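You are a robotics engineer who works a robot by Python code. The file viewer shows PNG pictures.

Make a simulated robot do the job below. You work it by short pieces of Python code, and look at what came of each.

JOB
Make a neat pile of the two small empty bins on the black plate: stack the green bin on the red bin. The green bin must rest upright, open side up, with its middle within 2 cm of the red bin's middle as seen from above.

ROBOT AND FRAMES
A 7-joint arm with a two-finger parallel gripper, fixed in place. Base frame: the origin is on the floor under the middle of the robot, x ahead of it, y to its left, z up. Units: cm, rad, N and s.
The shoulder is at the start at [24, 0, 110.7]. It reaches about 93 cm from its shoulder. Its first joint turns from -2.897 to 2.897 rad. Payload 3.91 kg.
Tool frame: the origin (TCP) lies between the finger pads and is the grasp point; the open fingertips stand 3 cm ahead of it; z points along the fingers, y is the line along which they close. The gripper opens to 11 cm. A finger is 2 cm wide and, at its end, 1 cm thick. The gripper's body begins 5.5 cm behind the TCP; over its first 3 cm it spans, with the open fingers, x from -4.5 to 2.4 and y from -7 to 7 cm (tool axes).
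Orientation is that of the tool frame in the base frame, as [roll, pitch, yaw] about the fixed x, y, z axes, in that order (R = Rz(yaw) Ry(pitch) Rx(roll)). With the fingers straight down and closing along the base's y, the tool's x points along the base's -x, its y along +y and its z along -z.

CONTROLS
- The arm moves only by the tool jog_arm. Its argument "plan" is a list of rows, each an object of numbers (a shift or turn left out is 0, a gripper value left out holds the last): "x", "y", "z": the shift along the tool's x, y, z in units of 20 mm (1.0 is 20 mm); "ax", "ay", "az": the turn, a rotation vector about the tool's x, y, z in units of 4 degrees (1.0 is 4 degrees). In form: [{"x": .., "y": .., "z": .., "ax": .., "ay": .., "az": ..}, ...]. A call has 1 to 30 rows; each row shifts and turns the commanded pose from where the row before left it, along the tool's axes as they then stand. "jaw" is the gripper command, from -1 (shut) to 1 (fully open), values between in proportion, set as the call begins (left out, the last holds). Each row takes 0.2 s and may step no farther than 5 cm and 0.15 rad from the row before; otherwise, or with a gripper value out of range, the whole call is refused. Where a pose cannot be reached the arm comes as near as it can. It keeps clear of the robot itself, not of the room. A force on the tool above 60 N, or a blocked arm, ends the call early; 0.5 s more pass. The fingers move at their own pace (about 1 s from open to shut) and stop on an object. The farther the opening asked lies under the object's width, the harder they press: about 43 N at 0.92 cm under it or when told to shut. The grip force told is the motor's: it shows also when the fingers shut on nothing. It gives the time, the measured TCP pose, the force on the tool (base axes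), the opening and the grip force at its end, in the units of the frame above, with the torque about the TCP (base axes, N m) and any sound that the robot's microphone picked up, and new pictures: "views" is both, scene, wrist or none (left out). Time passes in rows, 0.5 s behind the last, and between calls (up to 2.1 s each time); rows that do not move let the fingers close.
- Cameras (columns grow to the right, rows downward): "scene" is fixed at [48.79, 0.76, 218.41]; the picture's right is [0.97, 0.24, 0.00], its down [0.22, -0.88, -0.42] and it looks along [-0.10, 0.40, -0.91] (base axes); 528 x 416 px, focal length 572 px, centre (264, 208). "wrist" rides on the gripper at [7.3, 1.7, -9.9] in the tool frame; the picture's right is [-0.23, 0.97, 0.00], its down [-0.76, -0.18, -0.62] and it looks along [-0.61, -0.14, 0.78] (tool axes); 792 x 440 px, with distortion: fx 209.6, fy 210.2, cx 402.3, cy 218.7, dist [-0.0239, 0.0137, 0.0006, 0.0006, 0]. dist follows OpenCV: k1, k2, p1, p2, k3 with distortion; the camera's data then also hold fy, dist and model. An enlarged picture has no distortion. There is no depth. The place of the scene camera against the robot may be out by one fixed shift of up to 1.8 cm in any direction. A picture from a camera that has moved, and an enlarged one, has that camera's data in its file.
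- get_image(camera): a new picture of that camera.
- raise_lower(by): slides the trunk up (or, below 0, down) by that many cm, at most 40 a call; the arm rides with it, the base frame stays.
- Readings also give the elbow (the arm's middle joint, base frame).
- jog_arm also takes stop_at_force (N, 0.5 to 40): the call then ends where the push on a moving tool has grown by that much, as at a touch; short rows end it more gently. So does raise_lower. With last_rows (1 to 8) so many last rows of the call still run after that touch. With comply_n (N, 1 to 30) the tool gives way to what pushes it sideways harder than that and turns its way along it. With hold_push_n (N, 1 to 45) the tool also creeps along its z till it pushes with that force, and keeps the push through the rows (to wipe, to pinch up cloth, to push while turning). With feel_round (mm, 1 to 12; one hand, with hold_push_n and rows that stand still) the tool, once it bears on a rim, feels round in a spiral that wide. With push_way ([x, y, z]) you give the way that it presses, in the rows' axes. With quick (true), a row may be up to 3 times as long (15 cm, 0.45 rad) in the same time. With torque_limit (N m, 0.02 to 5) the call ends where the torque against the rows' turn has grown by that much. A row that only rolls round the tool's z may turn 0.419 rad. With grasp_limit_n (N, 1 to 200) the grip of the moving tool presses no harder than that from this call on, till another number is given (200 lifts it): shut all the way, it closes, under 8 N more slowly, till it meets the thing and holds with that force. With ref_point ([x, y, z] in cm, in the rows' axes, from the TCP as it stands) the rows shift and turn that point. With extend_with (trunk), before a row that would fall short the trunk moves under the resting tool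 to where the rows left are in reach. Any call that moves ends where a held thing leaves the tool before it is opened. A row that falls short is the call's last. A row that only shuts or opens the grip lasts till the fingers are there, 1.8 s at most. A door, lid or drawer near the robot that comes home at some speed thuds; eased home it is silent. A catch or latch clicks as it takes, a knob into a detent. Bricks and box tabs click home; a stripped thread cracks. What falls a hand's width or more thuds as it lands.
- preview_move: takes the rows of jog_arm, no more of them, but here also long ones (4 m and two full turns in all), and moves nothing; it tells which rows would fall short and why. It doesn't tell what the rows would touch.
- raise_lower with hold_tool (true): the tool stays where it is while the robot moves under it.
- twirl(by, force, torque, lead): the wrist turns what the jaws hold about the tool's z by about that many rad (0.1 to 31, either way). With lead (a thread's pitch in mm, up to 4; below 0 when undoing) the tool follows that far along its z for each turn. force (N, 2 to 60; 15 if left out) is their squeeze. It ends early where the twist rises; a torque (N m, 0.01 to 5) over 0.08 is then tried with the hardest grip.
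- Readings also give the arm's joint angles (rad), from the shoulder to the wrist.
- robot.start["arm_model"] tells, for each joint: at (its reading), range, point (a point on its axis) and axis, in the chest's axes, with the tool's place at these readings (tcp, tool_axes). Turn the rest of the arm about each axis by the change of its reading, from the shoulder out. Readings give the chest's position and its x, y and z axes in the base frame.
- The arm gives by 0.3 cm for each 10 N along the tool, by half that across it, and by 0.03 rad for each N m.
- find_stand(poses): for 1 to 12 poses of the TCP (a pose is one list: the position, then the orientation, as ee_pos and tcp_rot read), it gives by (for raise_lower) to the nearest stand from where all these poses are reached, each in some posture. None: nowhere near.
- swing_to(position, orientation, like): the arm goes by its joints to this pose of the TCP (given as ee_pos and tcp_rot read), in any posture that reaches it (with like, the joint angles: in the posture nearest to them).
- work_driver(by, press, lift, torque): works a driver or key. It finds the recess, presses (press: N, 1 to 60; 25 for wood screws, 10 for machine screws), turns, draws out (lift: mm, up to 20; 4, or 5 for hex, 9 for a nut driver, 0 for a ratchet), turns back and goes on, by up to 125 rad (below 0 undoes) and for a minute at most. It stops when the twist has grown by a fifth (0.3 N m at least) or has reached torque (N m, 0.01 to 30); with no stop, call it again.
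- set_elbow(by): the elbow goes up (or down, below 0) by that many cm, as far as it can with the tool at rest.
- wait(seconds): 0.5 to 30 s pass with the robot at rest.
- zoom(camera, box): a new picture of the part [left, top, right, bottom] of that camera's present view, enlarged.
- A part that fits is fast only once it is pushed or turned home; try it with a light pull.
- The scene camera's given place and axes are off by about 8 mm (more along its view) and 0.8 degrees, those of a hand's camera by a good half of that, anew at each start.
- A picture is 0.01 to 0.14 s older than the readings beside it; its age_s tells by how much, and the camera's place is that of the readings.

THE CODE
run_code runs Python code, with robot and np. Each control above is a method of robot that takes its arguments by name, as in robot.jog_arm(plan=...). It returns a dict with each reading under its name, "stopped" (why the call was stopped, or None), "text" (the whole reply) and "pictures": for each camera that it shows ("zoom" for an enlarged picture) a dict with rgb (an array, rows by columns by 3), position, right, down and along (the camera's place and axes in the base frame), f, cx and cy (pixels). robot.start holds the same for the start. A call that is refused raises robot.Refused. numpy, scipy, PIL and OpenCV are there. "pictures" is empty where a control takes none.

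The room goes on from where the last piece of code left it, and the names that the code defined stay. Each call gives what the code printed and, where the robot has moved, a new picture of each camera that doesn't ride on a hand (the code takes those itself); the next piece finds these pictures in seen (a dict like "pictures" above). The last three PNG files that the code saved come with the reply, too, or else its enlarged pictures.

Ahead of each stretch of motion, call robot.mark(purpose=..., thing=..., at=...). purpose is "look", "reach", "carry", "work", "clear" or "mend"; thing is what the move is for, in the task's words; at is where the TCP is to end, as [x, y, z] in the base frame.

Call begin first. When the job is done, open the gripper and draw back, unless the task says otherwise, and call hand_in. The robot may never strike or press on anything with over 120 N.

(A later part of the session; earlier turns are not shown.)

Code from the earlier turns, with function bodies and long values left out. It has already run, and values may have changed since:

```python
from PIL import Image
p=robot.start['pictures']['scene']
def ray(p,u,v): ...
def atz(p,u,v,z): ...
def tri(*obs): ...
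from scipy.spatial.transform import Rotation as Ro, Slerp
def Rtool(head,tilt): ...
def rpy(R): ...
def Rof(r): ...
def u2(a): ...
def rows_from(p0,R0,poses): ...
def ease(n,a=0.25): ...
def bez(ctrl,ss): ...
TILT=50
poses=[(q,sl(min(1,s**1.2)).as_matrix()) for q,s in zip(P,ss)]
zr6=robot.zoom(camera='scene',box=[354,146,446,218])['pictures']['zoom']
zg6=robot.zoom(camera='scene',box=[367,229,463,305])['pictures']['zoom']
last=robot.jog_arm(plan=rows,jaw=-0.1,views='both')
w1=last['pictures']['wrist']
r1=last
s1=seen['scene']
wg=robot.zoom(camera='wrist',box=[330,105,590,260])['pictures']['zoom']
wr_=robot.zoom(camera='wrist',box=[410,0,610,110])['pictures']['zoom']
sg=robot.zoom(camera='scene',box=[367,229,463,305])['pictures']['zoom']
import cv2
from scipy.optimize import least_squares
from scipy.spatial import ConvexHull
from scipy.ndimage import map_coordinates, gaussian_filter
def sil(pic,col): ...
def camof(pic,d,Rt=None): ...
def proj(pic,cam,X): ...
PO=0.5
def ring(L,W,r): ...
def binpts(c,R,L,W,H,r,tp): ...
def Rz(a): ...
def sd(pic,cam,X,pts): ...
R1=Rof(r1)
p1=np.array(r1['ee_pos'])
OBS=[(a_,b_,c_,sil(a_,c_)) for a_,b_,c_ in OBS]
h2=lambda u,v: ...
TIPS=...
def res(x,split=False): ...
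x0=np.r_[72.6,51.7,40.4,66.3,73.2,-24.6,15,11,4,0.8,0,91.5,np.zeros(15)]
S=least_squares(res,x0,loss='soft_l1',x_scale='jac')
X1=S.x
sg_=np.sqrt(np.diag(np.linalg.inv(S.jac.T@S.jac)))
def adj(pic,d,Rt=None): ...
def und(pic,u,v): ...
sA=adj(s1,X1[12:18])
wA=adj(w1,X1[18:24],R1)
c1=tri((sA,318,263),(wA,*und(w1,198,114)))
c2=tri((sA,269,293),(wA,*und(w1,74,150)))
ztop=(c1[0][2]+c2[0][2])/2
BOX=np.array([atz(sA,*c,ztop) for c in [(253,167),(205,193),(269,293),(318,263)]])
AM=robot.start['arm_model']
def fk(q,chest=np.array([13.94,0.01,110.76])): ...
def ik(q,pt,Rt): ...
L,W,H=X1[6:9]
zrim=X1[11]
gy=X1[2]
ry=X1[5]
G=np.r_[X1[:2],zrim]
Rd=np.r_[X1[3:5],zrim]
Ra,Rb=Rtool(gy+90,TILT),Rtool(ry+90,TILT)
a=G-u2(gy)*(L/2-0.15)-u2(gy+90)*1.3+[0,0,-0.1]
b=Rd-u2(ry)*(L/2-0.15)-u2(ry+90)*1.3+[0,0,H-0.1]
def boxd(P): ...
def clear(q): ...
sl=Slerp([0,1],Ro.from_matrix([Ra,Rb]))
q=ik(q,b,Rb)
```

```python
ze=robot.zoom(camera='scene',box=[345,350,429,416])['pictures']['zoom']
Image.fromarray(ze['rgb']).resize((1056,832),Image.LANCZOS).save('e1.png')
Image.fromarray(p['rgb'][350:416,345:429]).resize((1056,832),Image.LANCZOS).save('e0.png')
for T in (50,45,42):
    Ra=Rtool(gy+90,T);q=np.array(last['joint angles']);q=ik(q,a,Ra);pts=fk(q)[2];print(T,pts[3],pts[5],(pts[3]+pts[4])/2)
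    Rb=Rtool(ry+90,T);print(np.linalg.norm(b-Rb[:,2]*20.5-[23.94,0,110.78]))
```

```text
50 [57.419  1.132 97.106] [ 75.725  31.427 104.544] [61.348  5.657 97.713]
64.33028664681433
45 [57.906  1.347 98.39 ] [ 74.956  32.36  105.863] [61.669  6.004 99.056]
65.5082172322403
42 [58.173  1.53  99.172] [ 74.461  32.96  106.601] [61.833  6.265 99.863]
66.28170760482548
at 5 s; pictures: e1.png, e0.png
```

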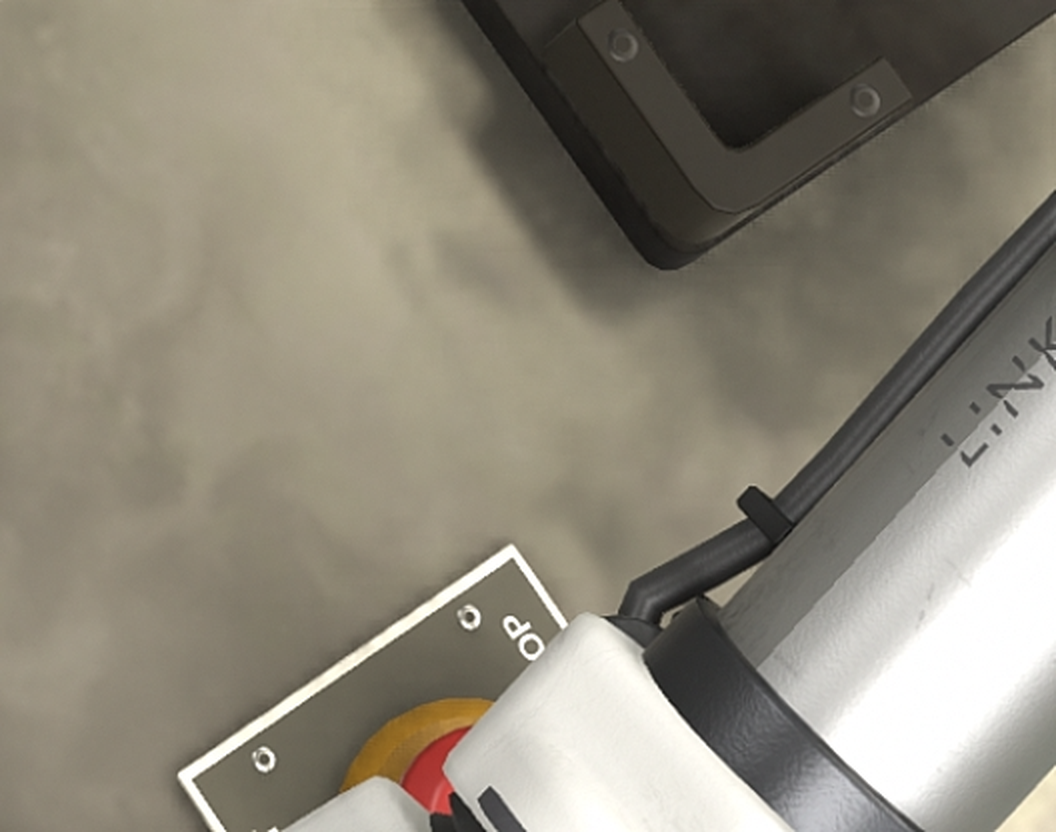

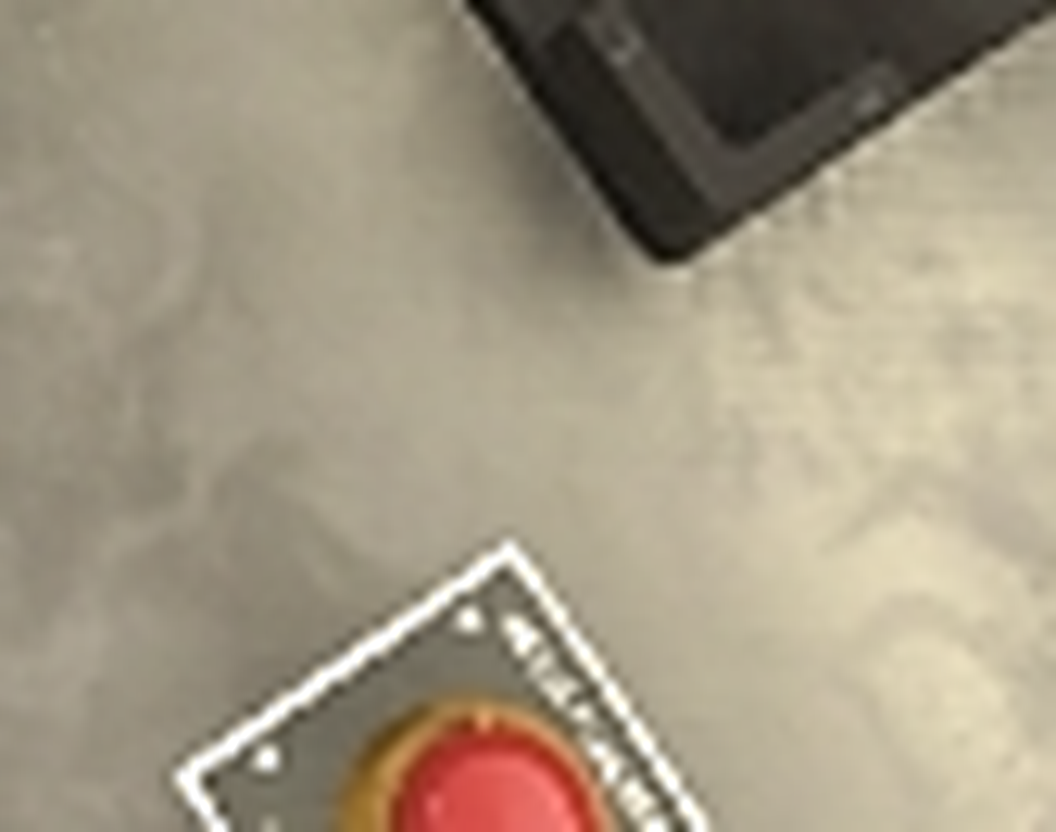

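```python
TILT=44
Ra,Rb=Rtool(gy+90,TILT),Rtool(ry+90,TILT)
a=G-u2(gy)*(L/2-0.15)-u2(gy+90)*1.1+[0,0,0.1]
def plan(ctrl,Rt,n,rot=lambda s:s,acc=0.3):
    p0=np.array(last['ee_pos']);R0=Rof(last);ss=ease(n,acc);P=bez([p0]+list(ctrl),ss);sl=Slerp([0,1],Ro.from_matrix([R0,Rt]))
    poses=[(q,sl(float(np.clip(rot(s),0,1))).as_matrix()) for q,s in zip(P,ss)]
    return rows_from(p0,R0,poses),poses
rows,poses=plan([a+[0,0,6],a+[0,0,4],a],Ra,9,rot=lambda s:s/0.7)
print(robot.preview_move(plan=rows)['text'])
robot.mark(purpose='reach',thing='green bin',at=[float(v) for v in a])
last=robot.jog_arm(plan=rows,views='wrist'); r2=last
print(a,rpy(Ra));print(last['text'])
Image.fromarray(last['pictures']['wrist']['rgb']).save('w2.png')
wg2=robot.zoom(camera='wrist',box=[270,60,730,330])['pictures']['zoom']
sg2=robot.zoom(camera='scene',box=[362,229,462,309])['pictures']['zoom']
def big(n,z):
    im=Image.fromarray(z['rgb']); im.resize((im.width*2,im.height*2),Image.LANCZOS).save(n+'.png')
big('wg2',wg2);big('sg2',sg2)
```

```text
every row is in reach
[65.61  43.695 91.563] [3.141592653589793, -0.767944870877505, 2.260618896545454]
time_s: 7.5
ee_pos: [65.49, 43.95, 91.8]
tcp_rot: [-3.139, -0.765, 2.256]
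wrist_force: [-0.1, -0.1, -0.7]
torque: [-0.02, -0.01, 0.01]
finger_gap: 4.92
finger_force: 0.0
joint angles: [0.051, 1.204, -1.204, 1.356, -1.354, 1.436, -1.038]
elbow: [58.26, 1.52, 98.89]
joints allow a turn about the tool's z of: [4.887, -1.92]
trunk travel left (down, up): [-62.2, 6.1]
chest position: [13.94, 0.01, 110.75]
chest axes: [[1.0, 0.0, 0.0], [0.0, 1.0, 0.0], [0.0, 0.0, 1.0]]
at 8 s; pictures: scene, w2.png, wg2.png, sg2.png
```

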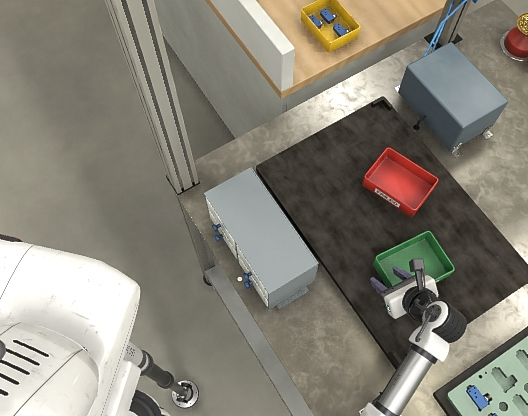

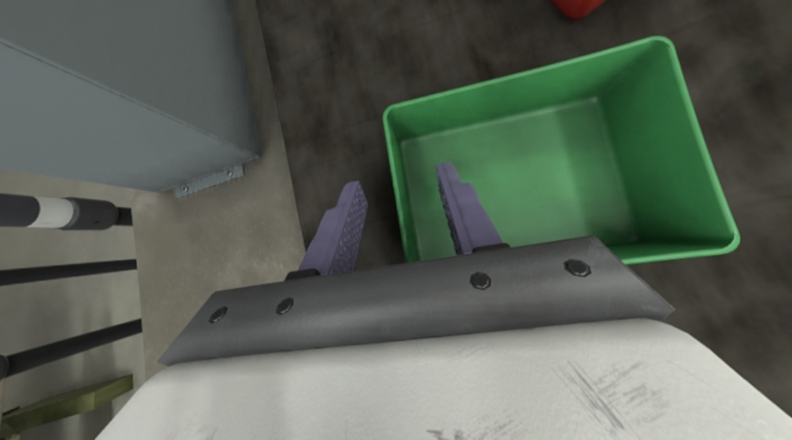

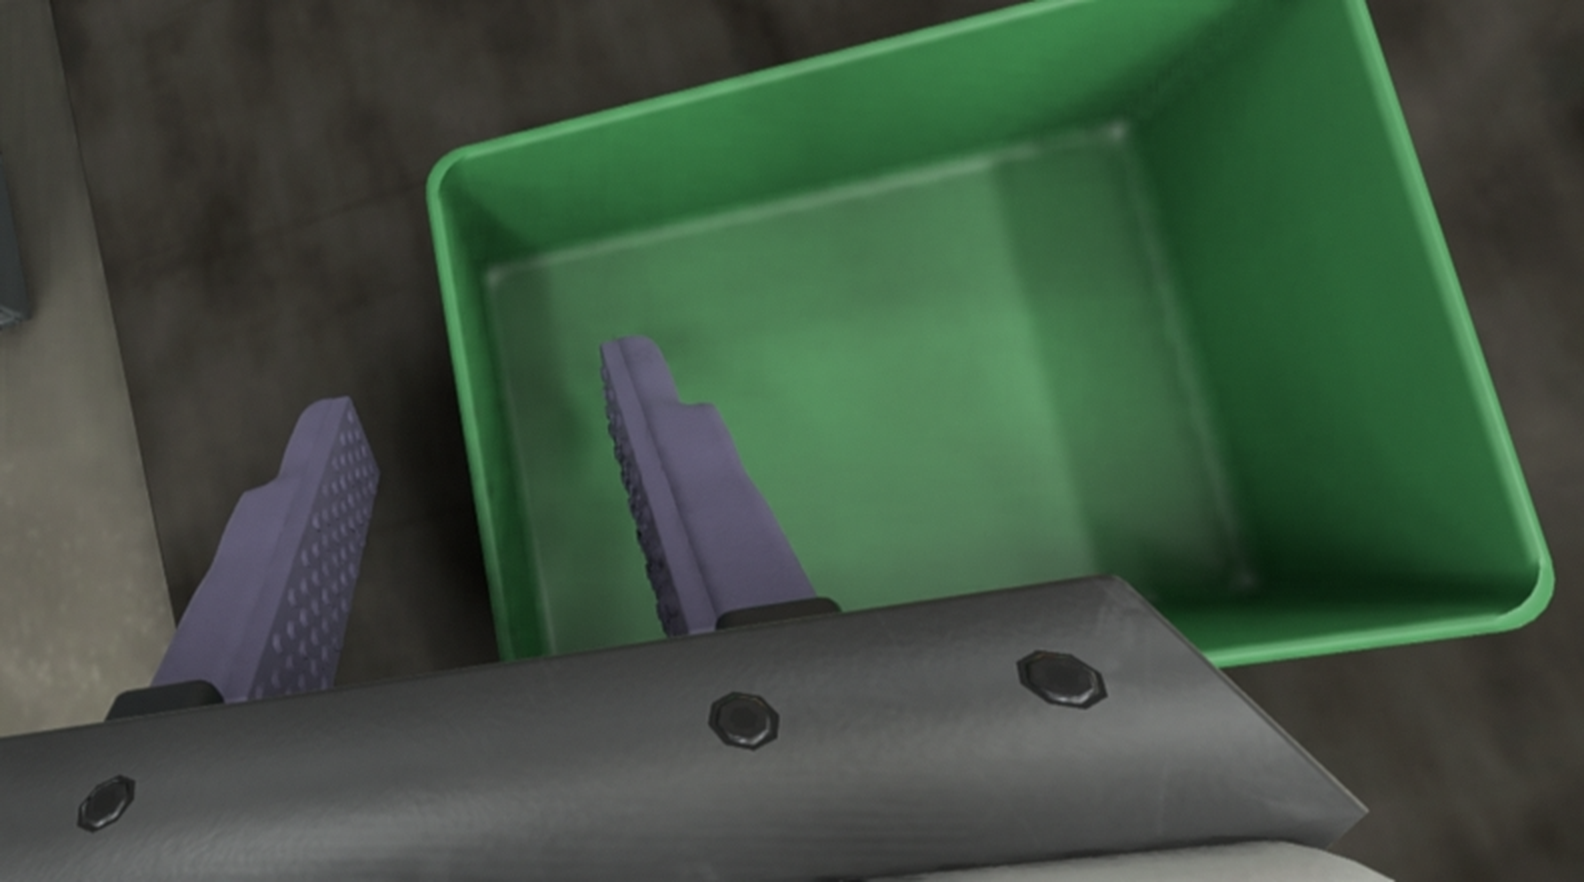

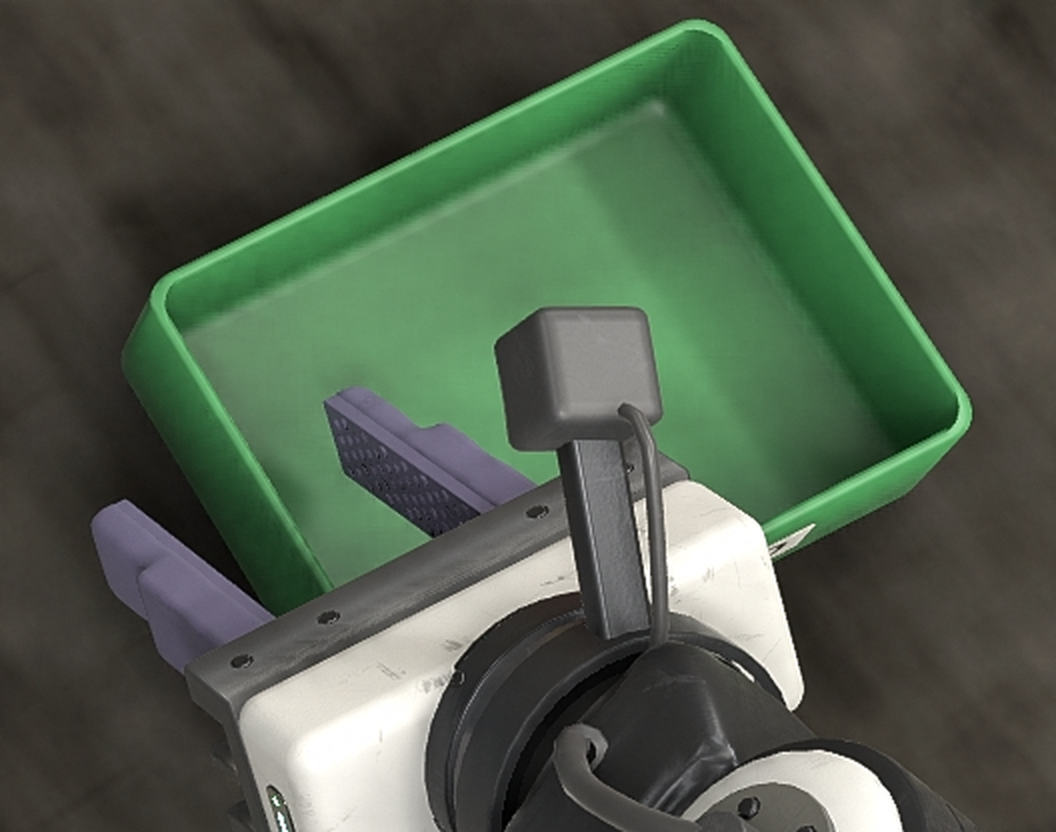

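```python
R2=Rof(r2)
wg2b=robot.zoom(camera='wrist',box=[370,25,750,275])['pictures']['zoom']
OBS+=[(wg2,R2,'g',sil(wg2,'g')),(wg2b,R2,'g',sil(wg2b,'g'))]
TIPS+=[(sg2,None,r2,(1,-1),h2(126,499)),(sg2,None,r2,(1,1),h2(324,401)),(sg2,None,r2,(-1,1),h2(342,468))]
S=least_squares(res,X1,loss='soft_l1',x_scale='jac');X2=S.x
print(X2[:12],X2[12:18],X2[18:24],X2[24:],sep='\n');print(np.sqrt(np.diag(np.linalg.inv(S.jac.T@S.jac))))
for o in res(X2,True): print(len(o),np.sqrt(np.mean(o**2)).round(2),end='; ')
G=np.r_[X2[:2],X2[11]];print('\nTCP in bin frame',Rz(X2[2]).T@(np.array(r2['ee_pos'])-G),X2[6]/2)
print(wg2['position'],r2['pictures']['wrist']['position'],wg['position'],w1['position'])
```

```text
[ 70.54   49.276  38.73   65.006  70.191 -26.262  14.772  10.836   4.038   0.783  -0.004  91.351]
[-0.772  0.761 -3.744 -0.007  0.014 -0.026]
[-0.837 -0.146  0.856 -0.014  0.004 -0.   ]
[-0.088  0.008 -0.033]
[0.078 0.103 0.237 0.144 0.117 0.249 0.026 0.02  0.037 0.026 0.014 0.133 0.606 0.365 0.316 0.003 0.004 0.004 0.067 0.028 0.173 0.002 0.001 0.003
 0.026 0.03  0.174]
201 0.09; 189 0.11; 243 0.11; 178 0.11; 195 0.1; 253 0.1; 2 1.3; 2 0.55; 2 0.29; 2 1.59; 2 0.21; 2 0.5; 2 0.92; 2 2.01; 2 1.1; 6 1.5; 6 1.9; 3 0.52; 
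TCP in bin frame [-7.271 -0.996  0.449] 7.385869411370441
[ 67.92  43.8  104.04] [ 67.92  43.8  104.04] [ 73.15  42.19 112.28] [ 73.15  42.19 112.28]
at 8 s; pictures: 047_zoom.png
```

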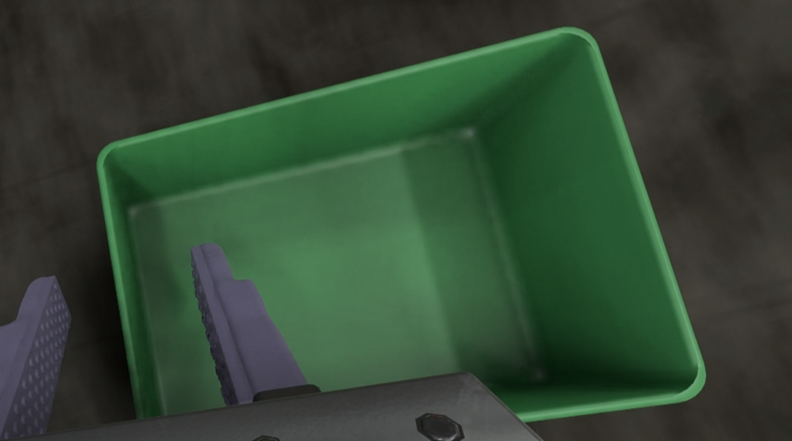

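```python
last=robot.jog_arm(plan=[{}],jaw=-1,views='wrist'); r3=last
print(last['text'])
wg3=robot.zoom(camera='wrist',box=[370,25,750,275])['pictures']['zoom']
sg3=robot.zoom(camera='scene',box=[362,229,462,309])['pictures']['zoom']
```

```text
time_s: 8.6
ee_pos: [65.5, 43.94, 91.78]
tcp_rot: [-3.141, -0.765, 2.256]
wrist_force: [-0.8, -0.4, -0.7]
mean force: [-0.11, 0.07, -0.04]
torque: [0.0, 0.02, -0.02]
finger_gap: 0.21
finger_force: 43.1
joint angles: [0.052, 1.204, -1.204, 1.356, -1.354, 1.435, -1.038]
elbow: [58.1, 1.53, 98.91]
joints allow a turn about the tool's z of: [4.887, -1.92]
trunk travel left (down, up): [-62.2, 6.1]
chest position: [13.94, 0.01, 110.75]
chest axes: [[1.0, 0.0, 0.0], [0.0, 1.0, 0.0], [0.0, 0.0, 1.0]]
at 9 s; pictures: scene, 049_zoom.png, 050_zoom.png
```

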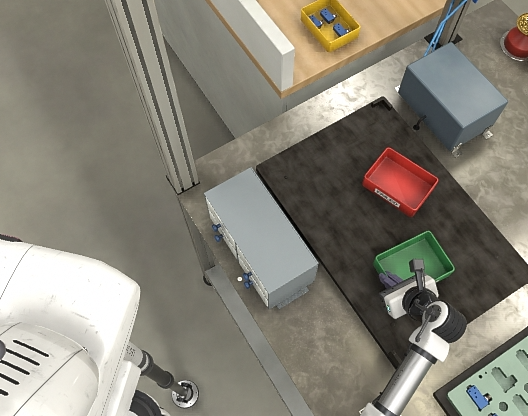

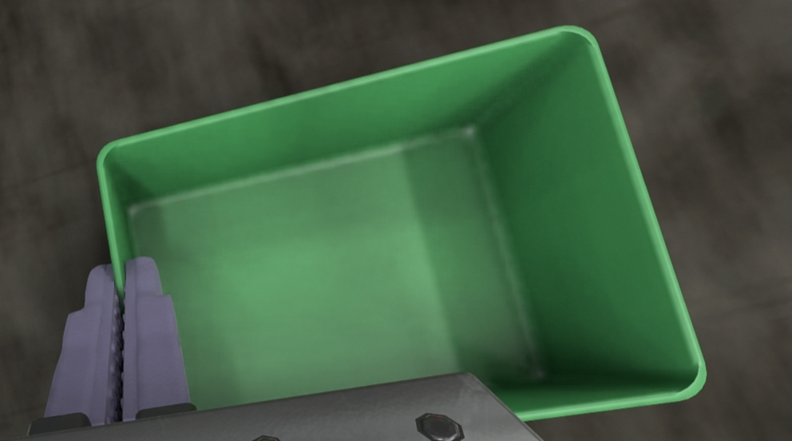

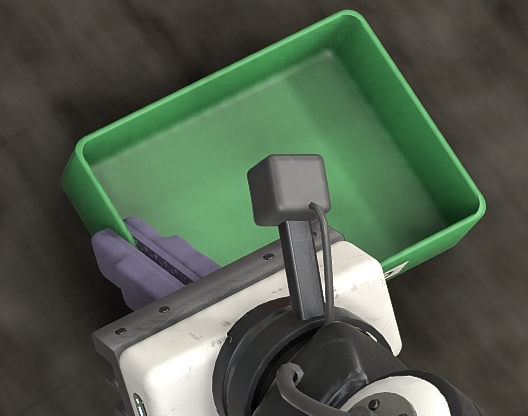

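```python
RS=[r1,r2]
def pose_i(i,e): # reading corrected by a small error of its own
    rr=RS[i]; return np.array(rr['ee_pos'])+e[i][:3],Ro.from_rotvec(e[i][3:]).as_matrix()@Rof(rr)
def wcam(pic,i,dw,e):
    rr=RS[i];o,A=camof(pic,dw,Rof(rr));pp,RR=pose_i(i,e);D=RR@Rof(rr).T
    return pp+D@(o-np.array(rr['ee_pos'])),D@A
def res2(x,split=False):
    g=x[0:3];r=x[3:6];L,W,H,rad,tp,z=x[6:12];ds=x[12:18];dw=x[18:24];ft=x[24:27];e=x[27:39].reshape(-1,6);out=[]
    cam=lambda pic,Rt: camof(pic,ds) if Rt is None else wcam(pic,0 if Rt is R1 else 1,dw,e)
    for pic,Rt,c,pts in OBS:
        q=g if c=='g' else r
        out.append(sd(pic,cam(pic,Rt),binpts([q[0],q[1],z],Rz(q[2]),L,W,H,rad,tp),pts)/2.0)
    for pic,Rt,rr,(sx,sy),uv in TIPS:
        pp,RR=pose_i(0 if rr is r1 else 1,e)
        X=pp+RR@[sx*(1+ft[0]),sy*(rr['finger_gap']/2+ft[1]),3+ft[2]]
        out.append((proj(pic,cam(pic,Rt),X)[0]-uv)/1.5)
    out+= [ds/[1.2,1.2,1.5,.012,.012,.012],dw/[.35,.35,.35,.006,.006,.006],ft/[.1,.08,.25],(e/[.1,.1,.1,.004,.004,.004]).ravel()]
    return out if split else np.concatenate(out)
S=least_squares(res2,np.r_[X1,np.zeros(12)],loss='soft_l1',x_scale='jac');X3=S.x
print(X3[:12],X3[12:18],X3[18:24],X3[24:27],X3[27:],sep='\n');print(np.sqrt(np.diag(np.linalg.inv(S.jac.T@S.jac)))[:12])
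for o in res2(X3,True): print(len(o),np.sqrt(np.mean(o**2)).round(2),end='; ')
L,W,H,RAD=X3[6:10];zrim=X3[11];gy=X3[2];ry=X3[5];G=np.r_[X3[:2],zrim];Rd=np.r_[X3[3:5],zrim]
p3=np.array(r3['ee_pos']);R3=Rof(r3);D=Rz(ry-gy)
b=Rd+D@(p3-G);Rb=D@R3;hov=b+[0,0,2.3];print('\n',b)
rows,poses=plan([p3+[0,0,9],p3+[0,0,11],hov+[0,0,3.5]+(p3-b)*[.15,.15,0],hov],Rb,20,rot=lambda s:(lambda t:0.5*t+0.5*t*t*(3-2*t))(np.clip((s-0.08)/0.9,0,1)))
print(robot.preview_move(plan=rows)['text'],max(np.radians(4)*np.linalg.norm([r['ax'],r['ay'],r['az']]) for r in rows))
Bt=(binpts(G,Rz(gy),L,W,H,RAD,0)-p3)@R3;RB=binpts(Rd,Rz(ry),L,W,H,RAD,0);q=np.array(last['joint angles'])
for pt,Rt in poses:
    B=Bt@Rt.T+pt;M=(B[:28,None,:2]-RB[None,:28,:2]).reshape(-1,2);q=ik(q,pt,Rt)
    print(pt.round(1),'over rim',round(B[:,2].min()-zrim,1),'side gap',ConvexHull(M).equations[:,2].max().round(1),np.array(clear(q)))
```

```text
[ 70.65   49.338  39.493  64.697  70.587 -25.429  15.102  11.093   4.097   0.828   0.01   91.433]
[-0.721 -0.294 -1.017 -0.009  0.012 -0.012]
[-0.624  0.019  0.406 -0.     0.003 -0.007]
[-0.053  0.081 -0.149]
[ 0.04   0.056  0.073  0.001 -0.002  0.    -0.035 -0.053 -0.066  0.001  0.002  0.001]
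[0.157 0.197 0.322 0.217 0.363 0.332 0.166 0.123 0.054 0.024 0.012 0.256]
201 0.09; 189 0.09; 243 0.07; 178 0.1; 195 0.08; 253 0.07; 2 0.45; 2 0.04; 2 0.23; 2 0.77; 2 0.11; 2 0.46; 2 1.49; 2 1.75; 2 1.01; 6 0.76; 6 1.01; 3 0.75; 12 0.44; 
 [57.625 72.963 91.78 ]
every row is in reach 0.11225892375735315
[65.5 43.9 92. ] over rim -3.9 side gap 5.8 [32.5 27.9 28.3 17. ]
[65.5 43.9 92.7] over rim -3.2 side gap 5.8 [32.5 28.1 28.4 17. ]
[65.5 44.  93.7] over rim -2.1 side gap 5.7 [32.5 28.4 28.7 17. ]
[65.5 44.1 95.3] over rim -0.6 side gap 5.8 [32.6 28.8 29.1 17. ]
[65.3 44.6 97.2] over rim 1.3 side gap 5.9 [32.7 29.  29.3 16.9]
[64.9 46.1 98.9] over rim 3.0 side gap 5.3 [32.5 28.5 28.8 16.8]
[64.3 48.5 99.6] over rim 3.8 side gap 3.9 [31.9 27.  27.4 17. ]
[63.6 51.  99.8] over rim 3.9 side gap 2.3 [31.3 25.2 25.5 17.6]
[62.9 53.6 99.6] over rim 3.7 side gap 0.6 [30.6 23.2 23.5 18. ]
[62.2 56.1 99.3] over rim 3.4 side gap -1.1 [29.7 21.1 21.4 18.1]
[61.5 58.6 98.8] over rim 3.0 side gap -2.8 [28.6 19.  19.4 18.1]
[60.9 61.  98.3] over rim 2.4 side gap -4.5 [27.3 17.1 17.4 18. ]
[60.2 63.5 97.7] over rim 1.8 side gap -6.0 [25.6 15.3 15.7 18. ]
[59.5 66.  97. ] over rim 1.1 side gap -7.4 [23.6 13.6 14.1 18. ]
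[58.9 68.2 96.3] over rim 0.4 side gap -8.5 [21.5 12.2 12.7 18. ]
[58.4 70.  95.6] over rim -0.2 side gap -9.4 [19.7 11.2 11.6 18. ]
[58.1 71.3 95. ] over rim -0.8 side gap -10.1 [18.2 10.4 10.8 18.1]
[57.8 72.3 94.6] over rim -1.3 side gap -10.6 [17.   9.9 10.2 18. ]
[57.7 72.8 94.2] over rim -1.7 side gap -11.0 [16.4  9.5  9.8 18.1]
[57.6 73.  94.1] over rim -1.8 side gap -11.1 [16.2  9.4  9.7 18.1]
at 9 s; pictures: scene
```

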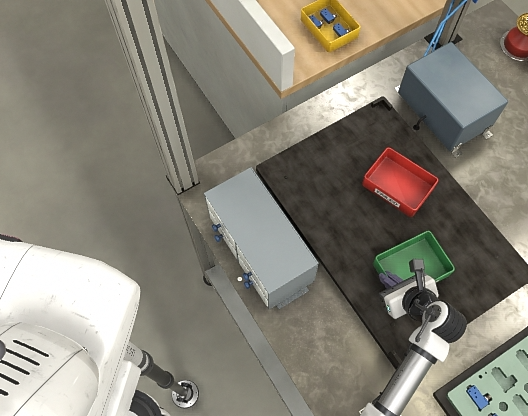

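```python
b=Rd+D@(p3-G)+[0,0,H];hov=b+[0,0,2.2]
rows,poses=plan([p3+[0,0,8],p3+[0,0,10],hov+[0,0,3.0]+(p3-b)*[.15,.15,0],hov],Rb,20,rot=lambda s:(lambda t:0.5*t+0.5*t*t*(3-2*t))(np.clip((s-0.08)/0.9,0,1)))
pv=robot.preview_move(plan=rows)['text'];print(pv);assert pv=='every row is in reach'
for pt,Rt in poses:
    B=Bt@Rt.T+pt;M=(B[:28,None,:2]-RB[None,:28,:2]).reshape(-1,2)
    assert B[:,2].min()-zrim>2.0 or ConvexHull(M).equations[:,2].max()>3
robot.mark(purpose='carry',thing='green bin',at=[float(v) for v in b])
last=robot.jog_arm(plan=rows,views='wrist'); r4=last
print(hov,rpy(Rb));print(last['text'])
Image.fromarray(last['pictures']['wrist']['rgb']).save('w4.png')
wg4=robot.zoom(camera='wrist',box=[370,25,750,275])['pictures']['zoom']
s4=robot.zoom(camera='scene',box=[350,132,460,219])['pictures']['zoom']
Image.fromarray(wg4['rgb']).save('wg4.png');big('s4',s4)
```

```text
every row is in reach
[57.625 72.963 98.077] [-3.141, -0.7650000000000001, 1.1228929741426075]
time_s: 12.9
ee_pos: [57.63, 72.76, 98.05]
tcp_rot: [-3.131, -0.769, 1.122]
wrist_force: [-1.5, -1.2, -1.7]
torque: [0.04, 0.07, 0.0]
finger_gap: 0.21
finger_force: 43.1
joint angles: [-0.628, 1.492, -1.363, 1.042, -2.15, 1.045, 0.607]
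elbow: [50.98, 24.02, 108.65]
joints allow a turn about the tool's z of: [2.793, -3.665]
trunk travel left (down, up): [-62.2, 6.1]
chest position: [13.94, 0.01, 110.73]
chest axes: [[1.0, 0.0, -0.0001], [0.0, 1.0, 0.0], [0.0001, 0.0, 1.0]]
at 13 s; pictures: scene, w4.png, wg4.png, s4.png
```

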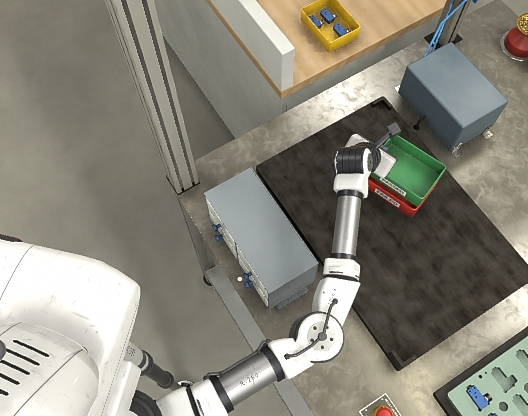

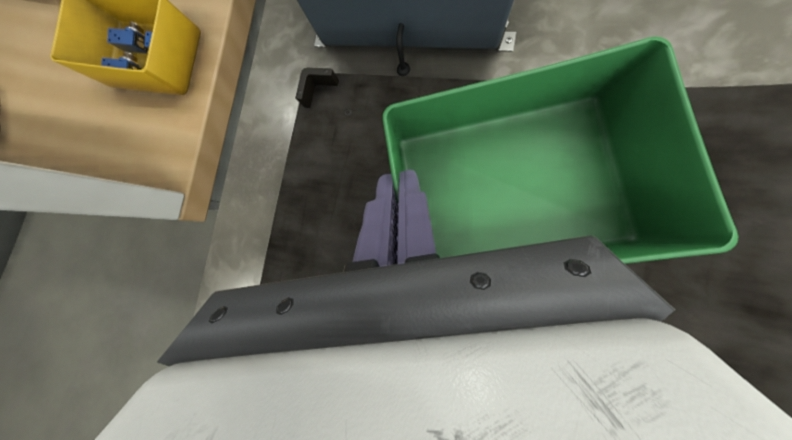

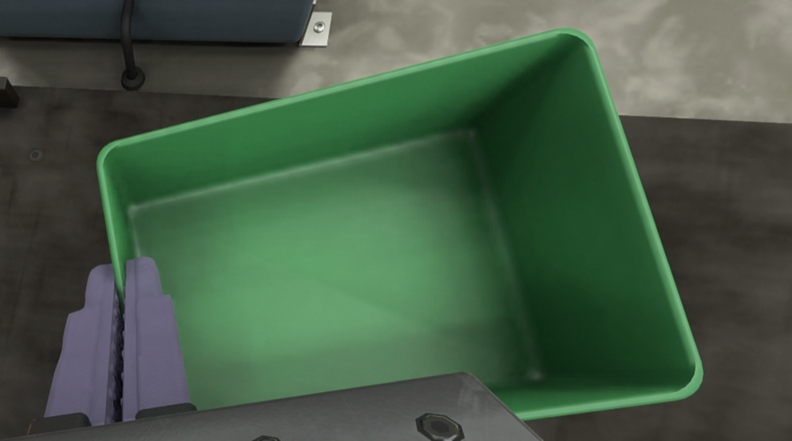

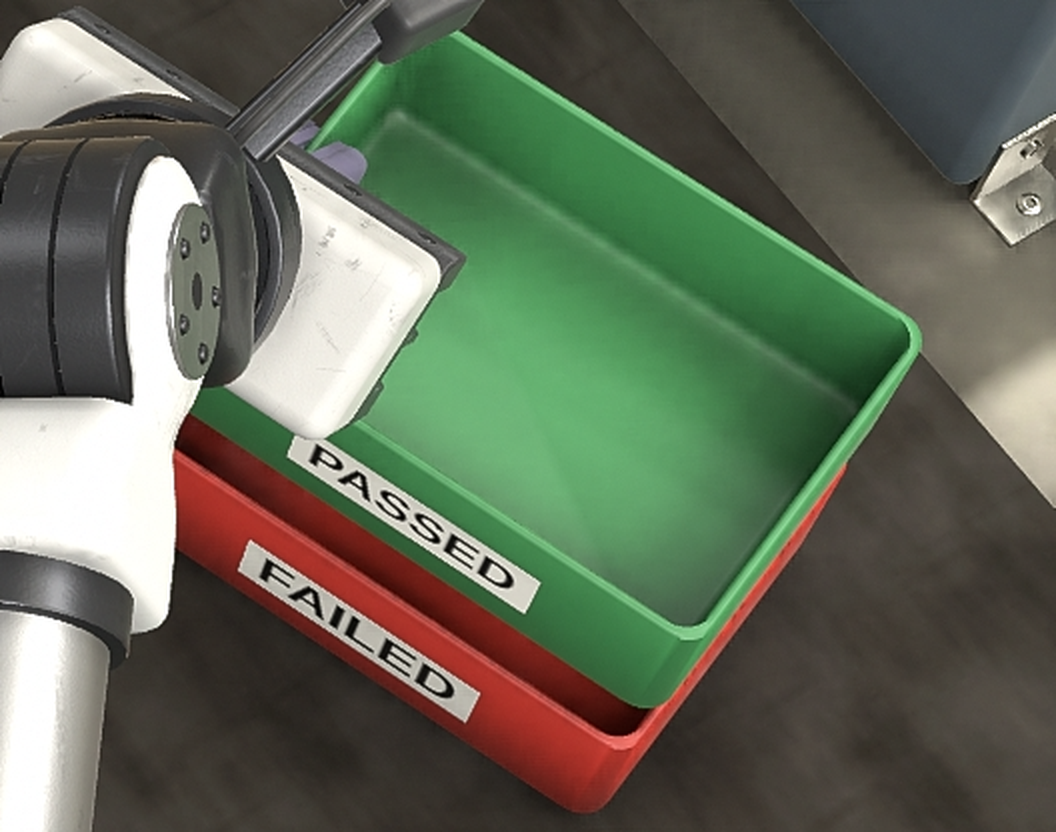

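```python
ds=X3[12:18];dw=X3[18:24]
def inhand(pic,rr):
    pts=sil(pic,'g');RR=Rof(rr);pp=np.array(rr['ee_pos']);cam=camof(pic,dw,RR)
    c0=pp+RR@R3.T@(G-p3);Q0=RR@R3.T@Rz(gy)
    f=lambda y: sd(pic,cam,binpts(c0+y[:3],Ro.from_rotvec(y[3:]).as_matrix()@Q0,L,W,H,RAD,0),pts)
    s=least_squares(f,np.zeros(6),loss='soft_l1',f_scale=0.3,x_scale='jac')
    return c0+s.x[:3],Ro.from_rotvec(s.x[3:]).as_matrix()@Q0,np.sqrt(np.mean(s.fun**2))
eul=lambda Q:Ro.from_matrix(Q).as_euler('xyz',degrees=True)
for pic,rr in((wg2b,r2),(wg3,r3),(wg4,r4)):
    c,Q,e=inhand(pic,rr);print(c,eul(Q),e)
def scenefit(pic,c,Q,col='g',free=(0,1,5),keep=None):
    pts=sil(pic,col);cam=camof(pic,ds)
    if keep is not None: pts=pts[keep(pts)]
    def mk(y):
        v=np.zeros(6);v[list(free)]=y;return c+v[:3],Ro.from_rotvec(v[3:]).as_matrix()@Q
    f=lambda y: sd(pic,cam,binpts(*mk(y),L,W,H,RAD,0.01),pts)
    s=least_squares(f,np.zeros(len(free)),loss='soft_l1',f_scale=0.3,x_scale='jac')
    pts=pts[abs(s.fun)<1.5];s=least_squares(f,s.x,loss='soft_l1',f_scale=0.3,x_scale='jac')
    return (*mk(s.x),np.sqrt(np.mean(s.fun**2)),pts)
c4,Q4,e,pts=scenefit(s4,c,Q,keep=lambda P:P[:,0]>150);print('green',c4,eul(Q4),e,len(pts))
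cr,Qr,e,ptr=scenefit(zr6,Rd,Rz(ry),'r');print('red',cr,eul(Qr),e,len(ptr))
cr2,Qr2,e,ptr=scenefit(s4,Rd,Rz(ry),'r',keep=lambda P:P[:,0]>100);print('red now',cr2,eul(Qr2),e,len(ptr))
print('bottom offset in red frame',Qr.T@(c4-Q4[:,2]*H-cr))
im=cv2.resize(s4['rgb'],None,fx=2,fy=2,interpolation=cv2.INTER_CUBIC);cam=camof(s4,ds)
for cc,QQ,col in((c4,Q4,(255,255,0)),(cr,Qr,(0,255,255))):
    U=proj(s4,cam,binpts(cc,QQ,L,W,H,RAD,0))*2+.5
    for k in(0,28): cv2.polylines(im,[np.round(U[k:k+28]*16).astype(np.int32)],True,col,1,cv2.LINE_AA,4)
for q_ in pts: cv2.circle(im,tuple(int(v) for v in np.round(q_*2+.5)),2,(255,0,255),-1)
Image.fromarray(im).save('fit4.png')
```

```text
[70.704 49.382 91.514] [-0.032  0.126 39.56 ] 0.11665857558796121
[70.695 49.405 91.516] [-0.094  0.024 39.532] 6.194935412942548
[64.783 70.379 97.82 ] [  0.259   0.929 -25.176] 0.12365920817669816
green [64.872 70.693 97.82 ] [  0.259   0.929 -25.125] 0.24974738759358545 104
red [64.694 70.588 91.433] [  0.      0.    -25.469] 0.17234601184183124 201
red now [64.701 70.595 91.433] [  0.     0.   -25.46] 0.19623092264043726 75
bottom offset in red frame [0.049 0.19  2.29 ]
at 13 s; pictures: fit4.png
```

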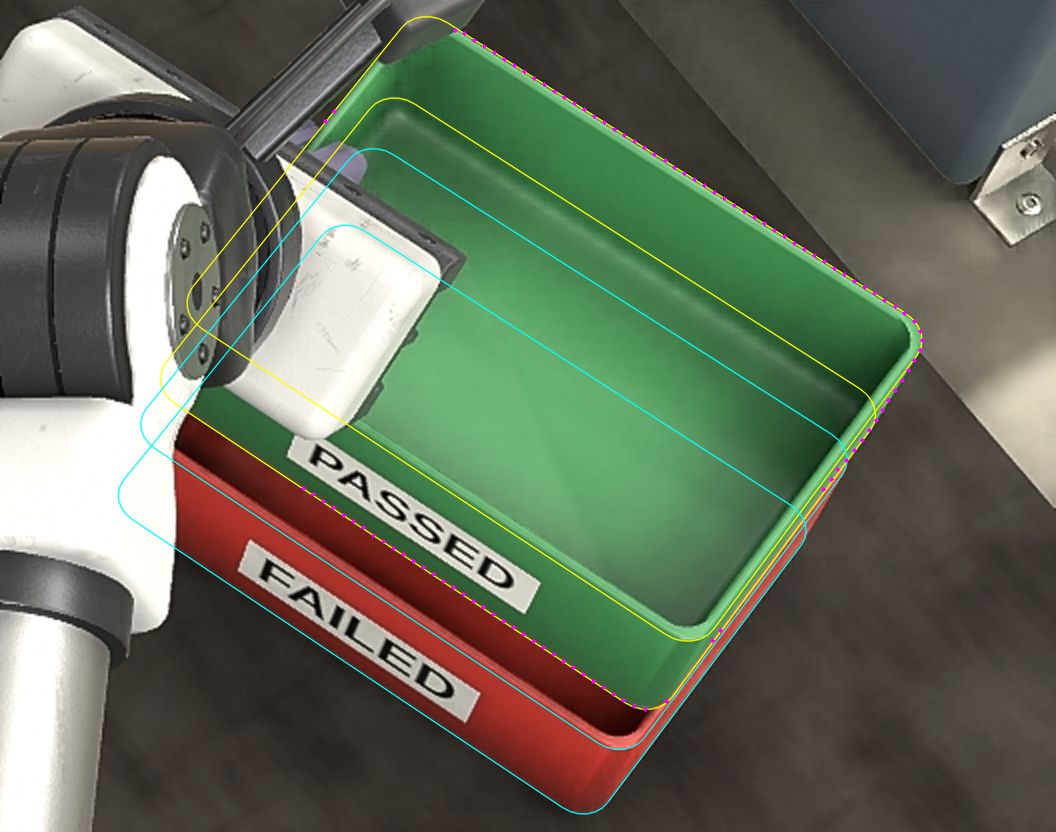

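```python
p4=np.array(r4['ee_pos']);R4=Rof(r4)
Dq=Ro.from_rotvec(0.8*Ro.from_matrix(Qr@Q4.T).as_rotvec()).as_matrix()
bot=c4-Q4[:,2]*H
tgt=cr+Dq@(p4-bot);Rt=Dq@R4;print(tgt,rpy(Rt))
_,poses=plan([tgt+[0,0,0.7]],Rt,4,acc=0.2)
poses+=[(tgt+[0,0,0.7-0.125*k],Rt) for k in range(1,9)]
rows=rows_from(p4,R4,poses)
robot.mark(purpose='carry',thing='green bin',at=[float(v) for v in tgt])
last=robot.jog_arm(plan=rows,stop_at_force=3.5,views='wrist'); r5=last
print(last['text'])
wg5=robot.zoom(camera='wrist',box=[370,25,750,275])['pictures']['zoom']
s5=robot.zoom(camera='scene',box=[350,132,460,219])['pictures']['zoom']
c,Q,e=inhand(wg5,r5);print(c,eul(Q),e)
c5,Q5,e,pts=scenefit(s5,c,Q,keep=lambda P:P[:,0]>150);print('green',c5,eul(Q5),e,len(pts))
cr2,Qr2,e,ptr=scenefit(s5,Rd,Rz(ry),'r',keep=lambda P:(P[:,0]>100)&(P[:,1]>300));print('red now',cr2,eul(Qr2),e,len(ptr))
print('bottom offset in red frame',Qr2.T@(c5-Q5[:,2]*H-cr2))
Image.fromarray(wg5['rgb']).save('wg5.png');big('s5',s5)
```

```text
[57.471 72.682 95.669] [3.1341559068027536, -0.7654221710302221, 1.1297488314864719]
time_s: 15.2
ee_pos: [57.49, 72.77, 96.17]
tcp_rot: [3.133, -0.765, 1.125]
wrist_force: [-0.5, -0.4, 0.6]
torque: [0.09, 0.04, -0.03]
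finger_gap: 0.21
finger_force: 43.3
joint angles: [-0.632, 1.473, -1.386, 1.047, -2.18, 1.037, 0.634]
elbow: [50.65, 24.28, 107.62]
joints allow a turn about the tool's z of: [2.793, -3.665]
trunk travel left (down, up): [-62.1, 6.1]
chest position: [13.94, -0.0, 110.73]
chest axes: [[1.0, 0.0, 0.0001], [0.0, 1.0, 0.0001], [-0.0001, -0.0001, 1.0]]
stopped in row 9: the force on the tool changed by as much as was asked; the commanded pose now lies on the row's line, as far along as the tool got
[64.564 70.422 96.006] [ -0.127   0.067 -25.609] 0.10179125431351073
green [64.576 70.607 96.006] [ -0.127   0.067 -25.589] 0.1777195664361195 119
red now [64.699 70.593 91.433] [  0.      0.    -25.445] 0.09228989304818284 56
bottom offset in red frame [-0.122 -0.049  0.476]
at 15 s; pictures: scene, wg5.png, s5.png
```

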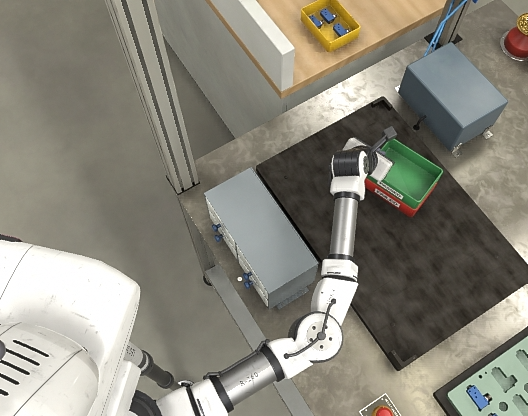

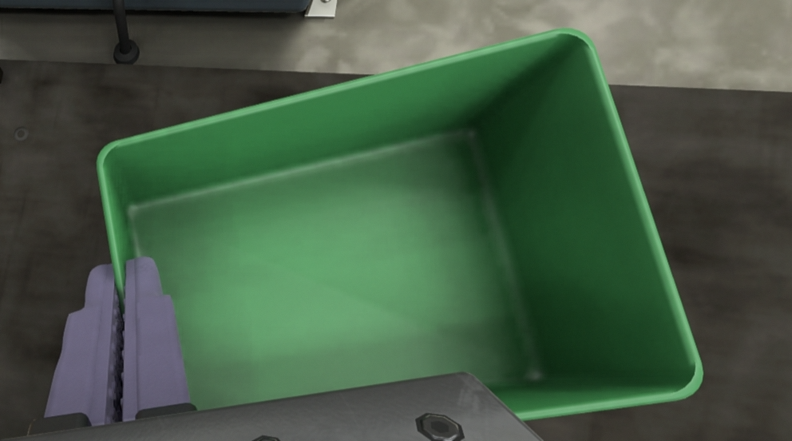

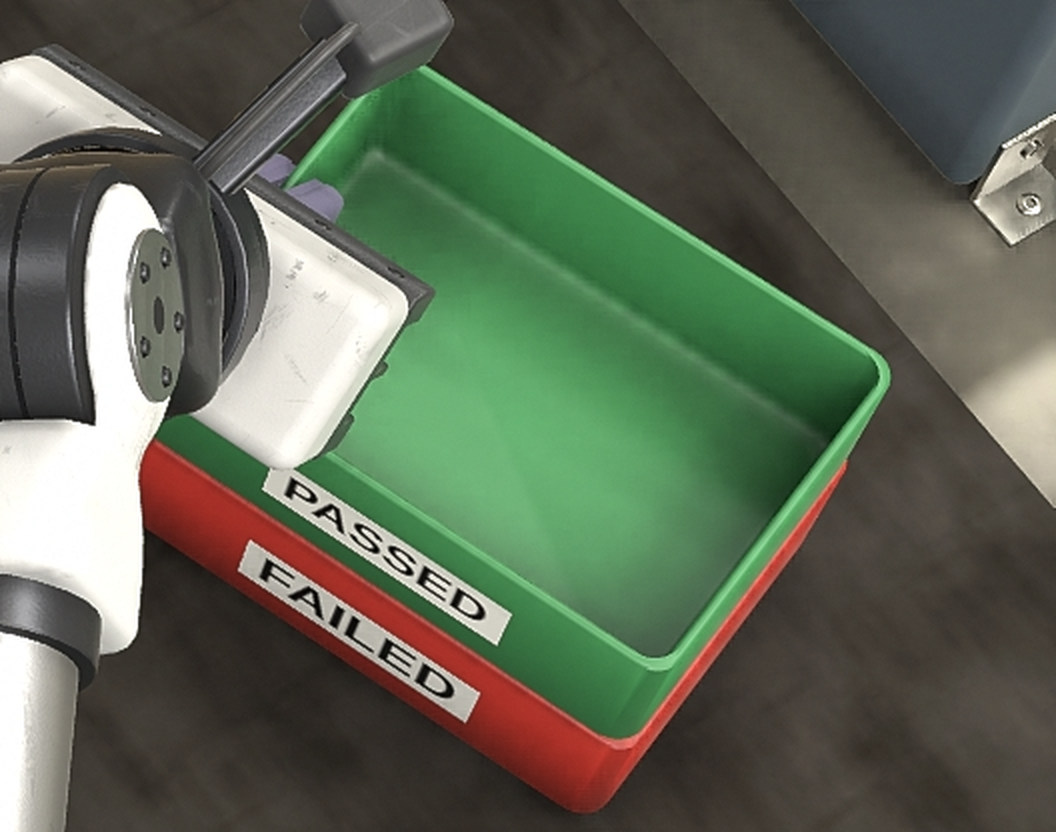

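```python
rw=robot.wait(seconds=1.0);print(rw['text'])
def onwall(pic,cam,uv,c,Q):
    d=cam[1]@np.r_[(uv-[pic['cx']-PO,pic['cy']-PO])/pic['f'],1];o=Q.T@(cam[0]-c);d=Q.T@d
    return o+d*(-W/2-0.03-o[1])/d[1]
cw=wcam(wr_,0,dw,X3[27:].reshape(-1,6));cs=camof(s5,ds)
print([onwall(wr_,cw,h2(*u),cr,Qr) for u in [(256,201),(530,480),(512,586),(253,319)]])
print([onwall(s5,cs,h2(*u),cr,Qr) for u in [(250,541),(480,691),(467,723),(238,571)]])
print([onwall(s5,cs,h2(*u),c5,Q5) for u in [(512,612),(498,645),(263,491)]])
s5b=robot.zoom(camera='scene',box=[380,168,450,220])['pictures']['zoom'];big('s5b',s5b)
```

```text
time_s: 16.2
ee_pos: [57.49, 72.77, 96.17]
tcp_rot: [3.133, -0.763, 1.125]
wrist_force: [-0.8, -0.7, 0.1]
mean force: [0.07, -0.28, 0.45]
torque: [0.09, 0.03, 0.0]
finger_gap: 0.21
finger_force: 42.8
joint angles: [-0.632, 1.473, -1.386, 1.047, -2.18, 1.038, 0.634]
elbow: [50.8, 24.42, 108.05]
trunk travel left (down, up): [-62.1, 6.1]
chest position: [13.94, 0.01, 110.73]
chest axes: [[1.0, 0.0, 0.0], [0.0, 1.0, 0.0], [0.0, 0.0, 1.0]]
[array([-3.485, -5.576, -1.281]), array([ 3.538, -5.576, -1.259]), array([ 3.596, -5.576, -3.023]), array([-3.512, -5.576, -3.121])]
[array([-3.489, -5.576, -1.323]), array([ 3.514, -5.576, -1.174]), array([ 3.574, -5.576, -3.077]), array([-3.509, -5.576, -3.127])]
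[array([ 3.504, -5.576, -1.17 ]), array([ 3.553, -5.576, -3.027]), array([-3.488, -5.576, -3.142])]
at 16 s; pictures: scene, s5b.png
```

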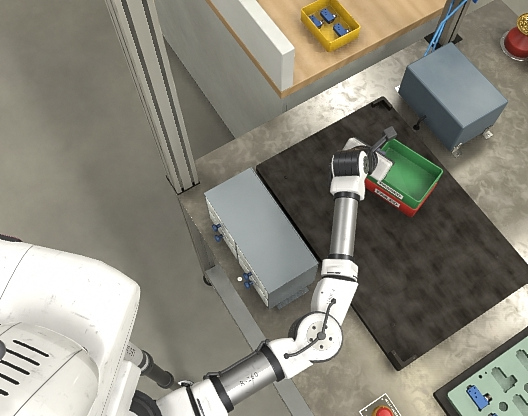

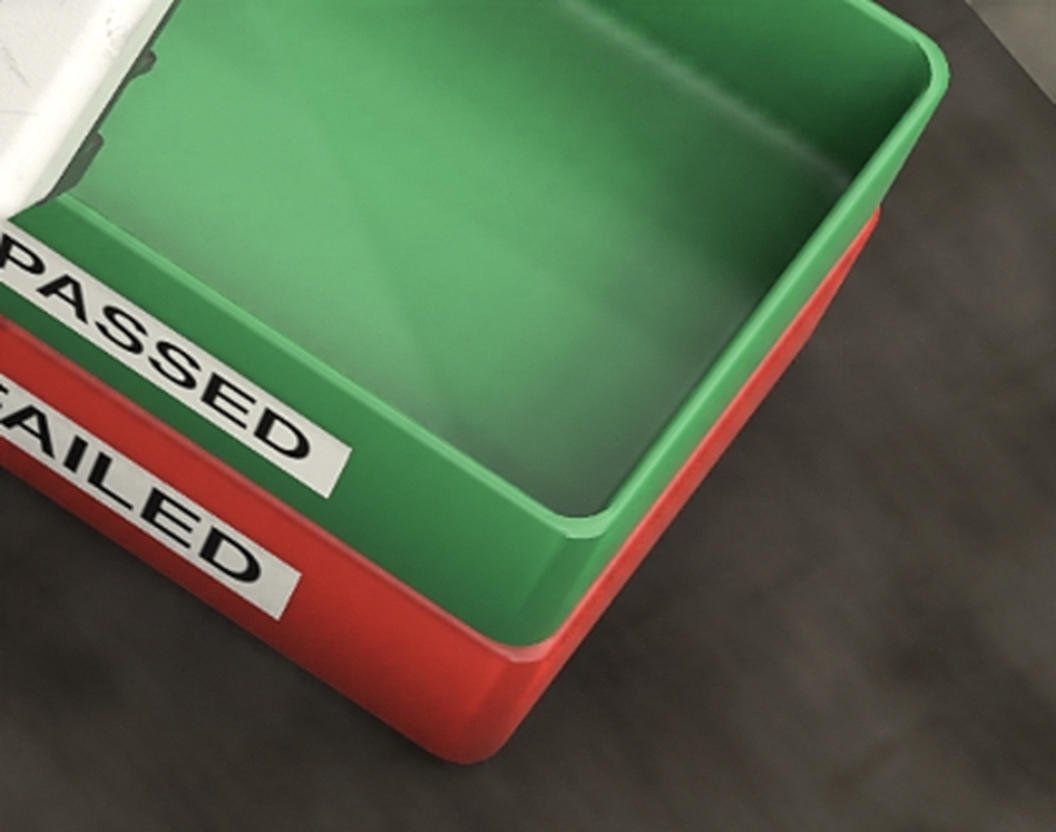

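```python
last=rw
p5=np.array(last['ee_pos']);R5=Rof(last);end=p5-u2(ry+90)*9+[0,0,14]
robot.mark(purpose='clear',thing='green bin',at=[float(v) for v in end])
last=robot.jog_arm(plan=[{}],jaw=-0.3);r6=last;print(last['text'])
s6=robot.zoom(camera='scene',box=[350,132,460,219])['pictures']['zoom']
wg6=robot.zoom(camera='wrist',box=[370,25,750,275])['pictures']['zoom']
c6,Q6,e=inhand(wg6,r6);print(c6,eul(Q6),e)
if np.linalg.norm(c6-c)<0.5 and abs(eul(Q6)[:2]).max()<2:
    rows,poses=plan([p5-u2(ry+90)*2+[0,0,7],end],R5,9)
    last=robot.jog_arm(plan=rows,jaw=1,views='wrist');r7=last;print(last['text'])
    Image.fromarray(last['pictures']['wrist']['rgb']).save('w7.png')
    s7=robot.zoom(camera='scene',box=[350,132,460,219])['pictures']['zoom'];big('s7',s7)
    c7,Q7,e,pts=scenefit(s7,c6,Rz(ry));print('green',c7,eul(Q7),e,len(pts))
    cr2,Qr2,e,ptr=scenefit(s7,Rd,Rz(ry),'r',keep=lambda P:(P[:,0]>100)&(P[:,1]>300));print('red',cr2,eul(Qr2),e,len(ptr))
else:
    big('s6',s6);big('wg6',wg6)
```

```text
time_s: 17.0
ee_pos: [57.6, 72.65, 96.24]
tcp_rot: [3.133, -0.763, 1.125]
wrist_force: [0.2, 0.5, 0.8]
mean force: [-0.05, -0.1, 0.48]
torque: [0.0, 0.01, 0.0]
finger_gap: 3.81
finger_force: 0.0
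joint angles: [-0.628, 1.473, -1.388, 1.052, -2.18, 1.038, 0.635]
elbow: [51.17, 23.78, 107.59]
joints allow a turn about the tool's z of: [2.793, -3.665]
trunk travel left (down, up): [-62.1, 6.1]
chest position: [13.94, 0.01, 110.73]
chest axes: [[1.0, 0.0, 0.0], [0.0, 1.0, 0.0], [0.0, 0.0, 1.0]]
[64.576 70.286 95.938] [  0.078   0.198 -25.571] 1.7000691990802765
time_s: 19.3
ee_pos: [53.52, 64.75, 110.04]
tcp_rot: [3.132, -0.765, 1.127]
wrist_force: [0.2, 0.2, -0.4]
torque: [0.02, 0.0, 0.0]
finger_gap: 11.0
finger_force: 0.0
joint angles: [-0.44, 1.641, -1.276, 1.447, -2.07, 1.318, 0.766]
elbow: [55.18, 18.52, 114.15]
joints allow a turn about the tool's z of: [2.618, -3.84]
trunk travel left (down, up): [-62.1, 6.1]
chest position: [13.94, 0.01, 110.73]
chest axes: [[1.0, 0.0, 0.0], [0.0, 1.0, 0.0], [0.0, 0.0, 1.0]]
green [64.588 70.541 95.938] [  0.      0.    -25.706] 0.24994037683010373 138
red [64.699 70.593 91.433] [  0.     0.   -25.43] 0.09341122360469346 56
at 19 s; pictures: scene, w7.png, s7.png
```

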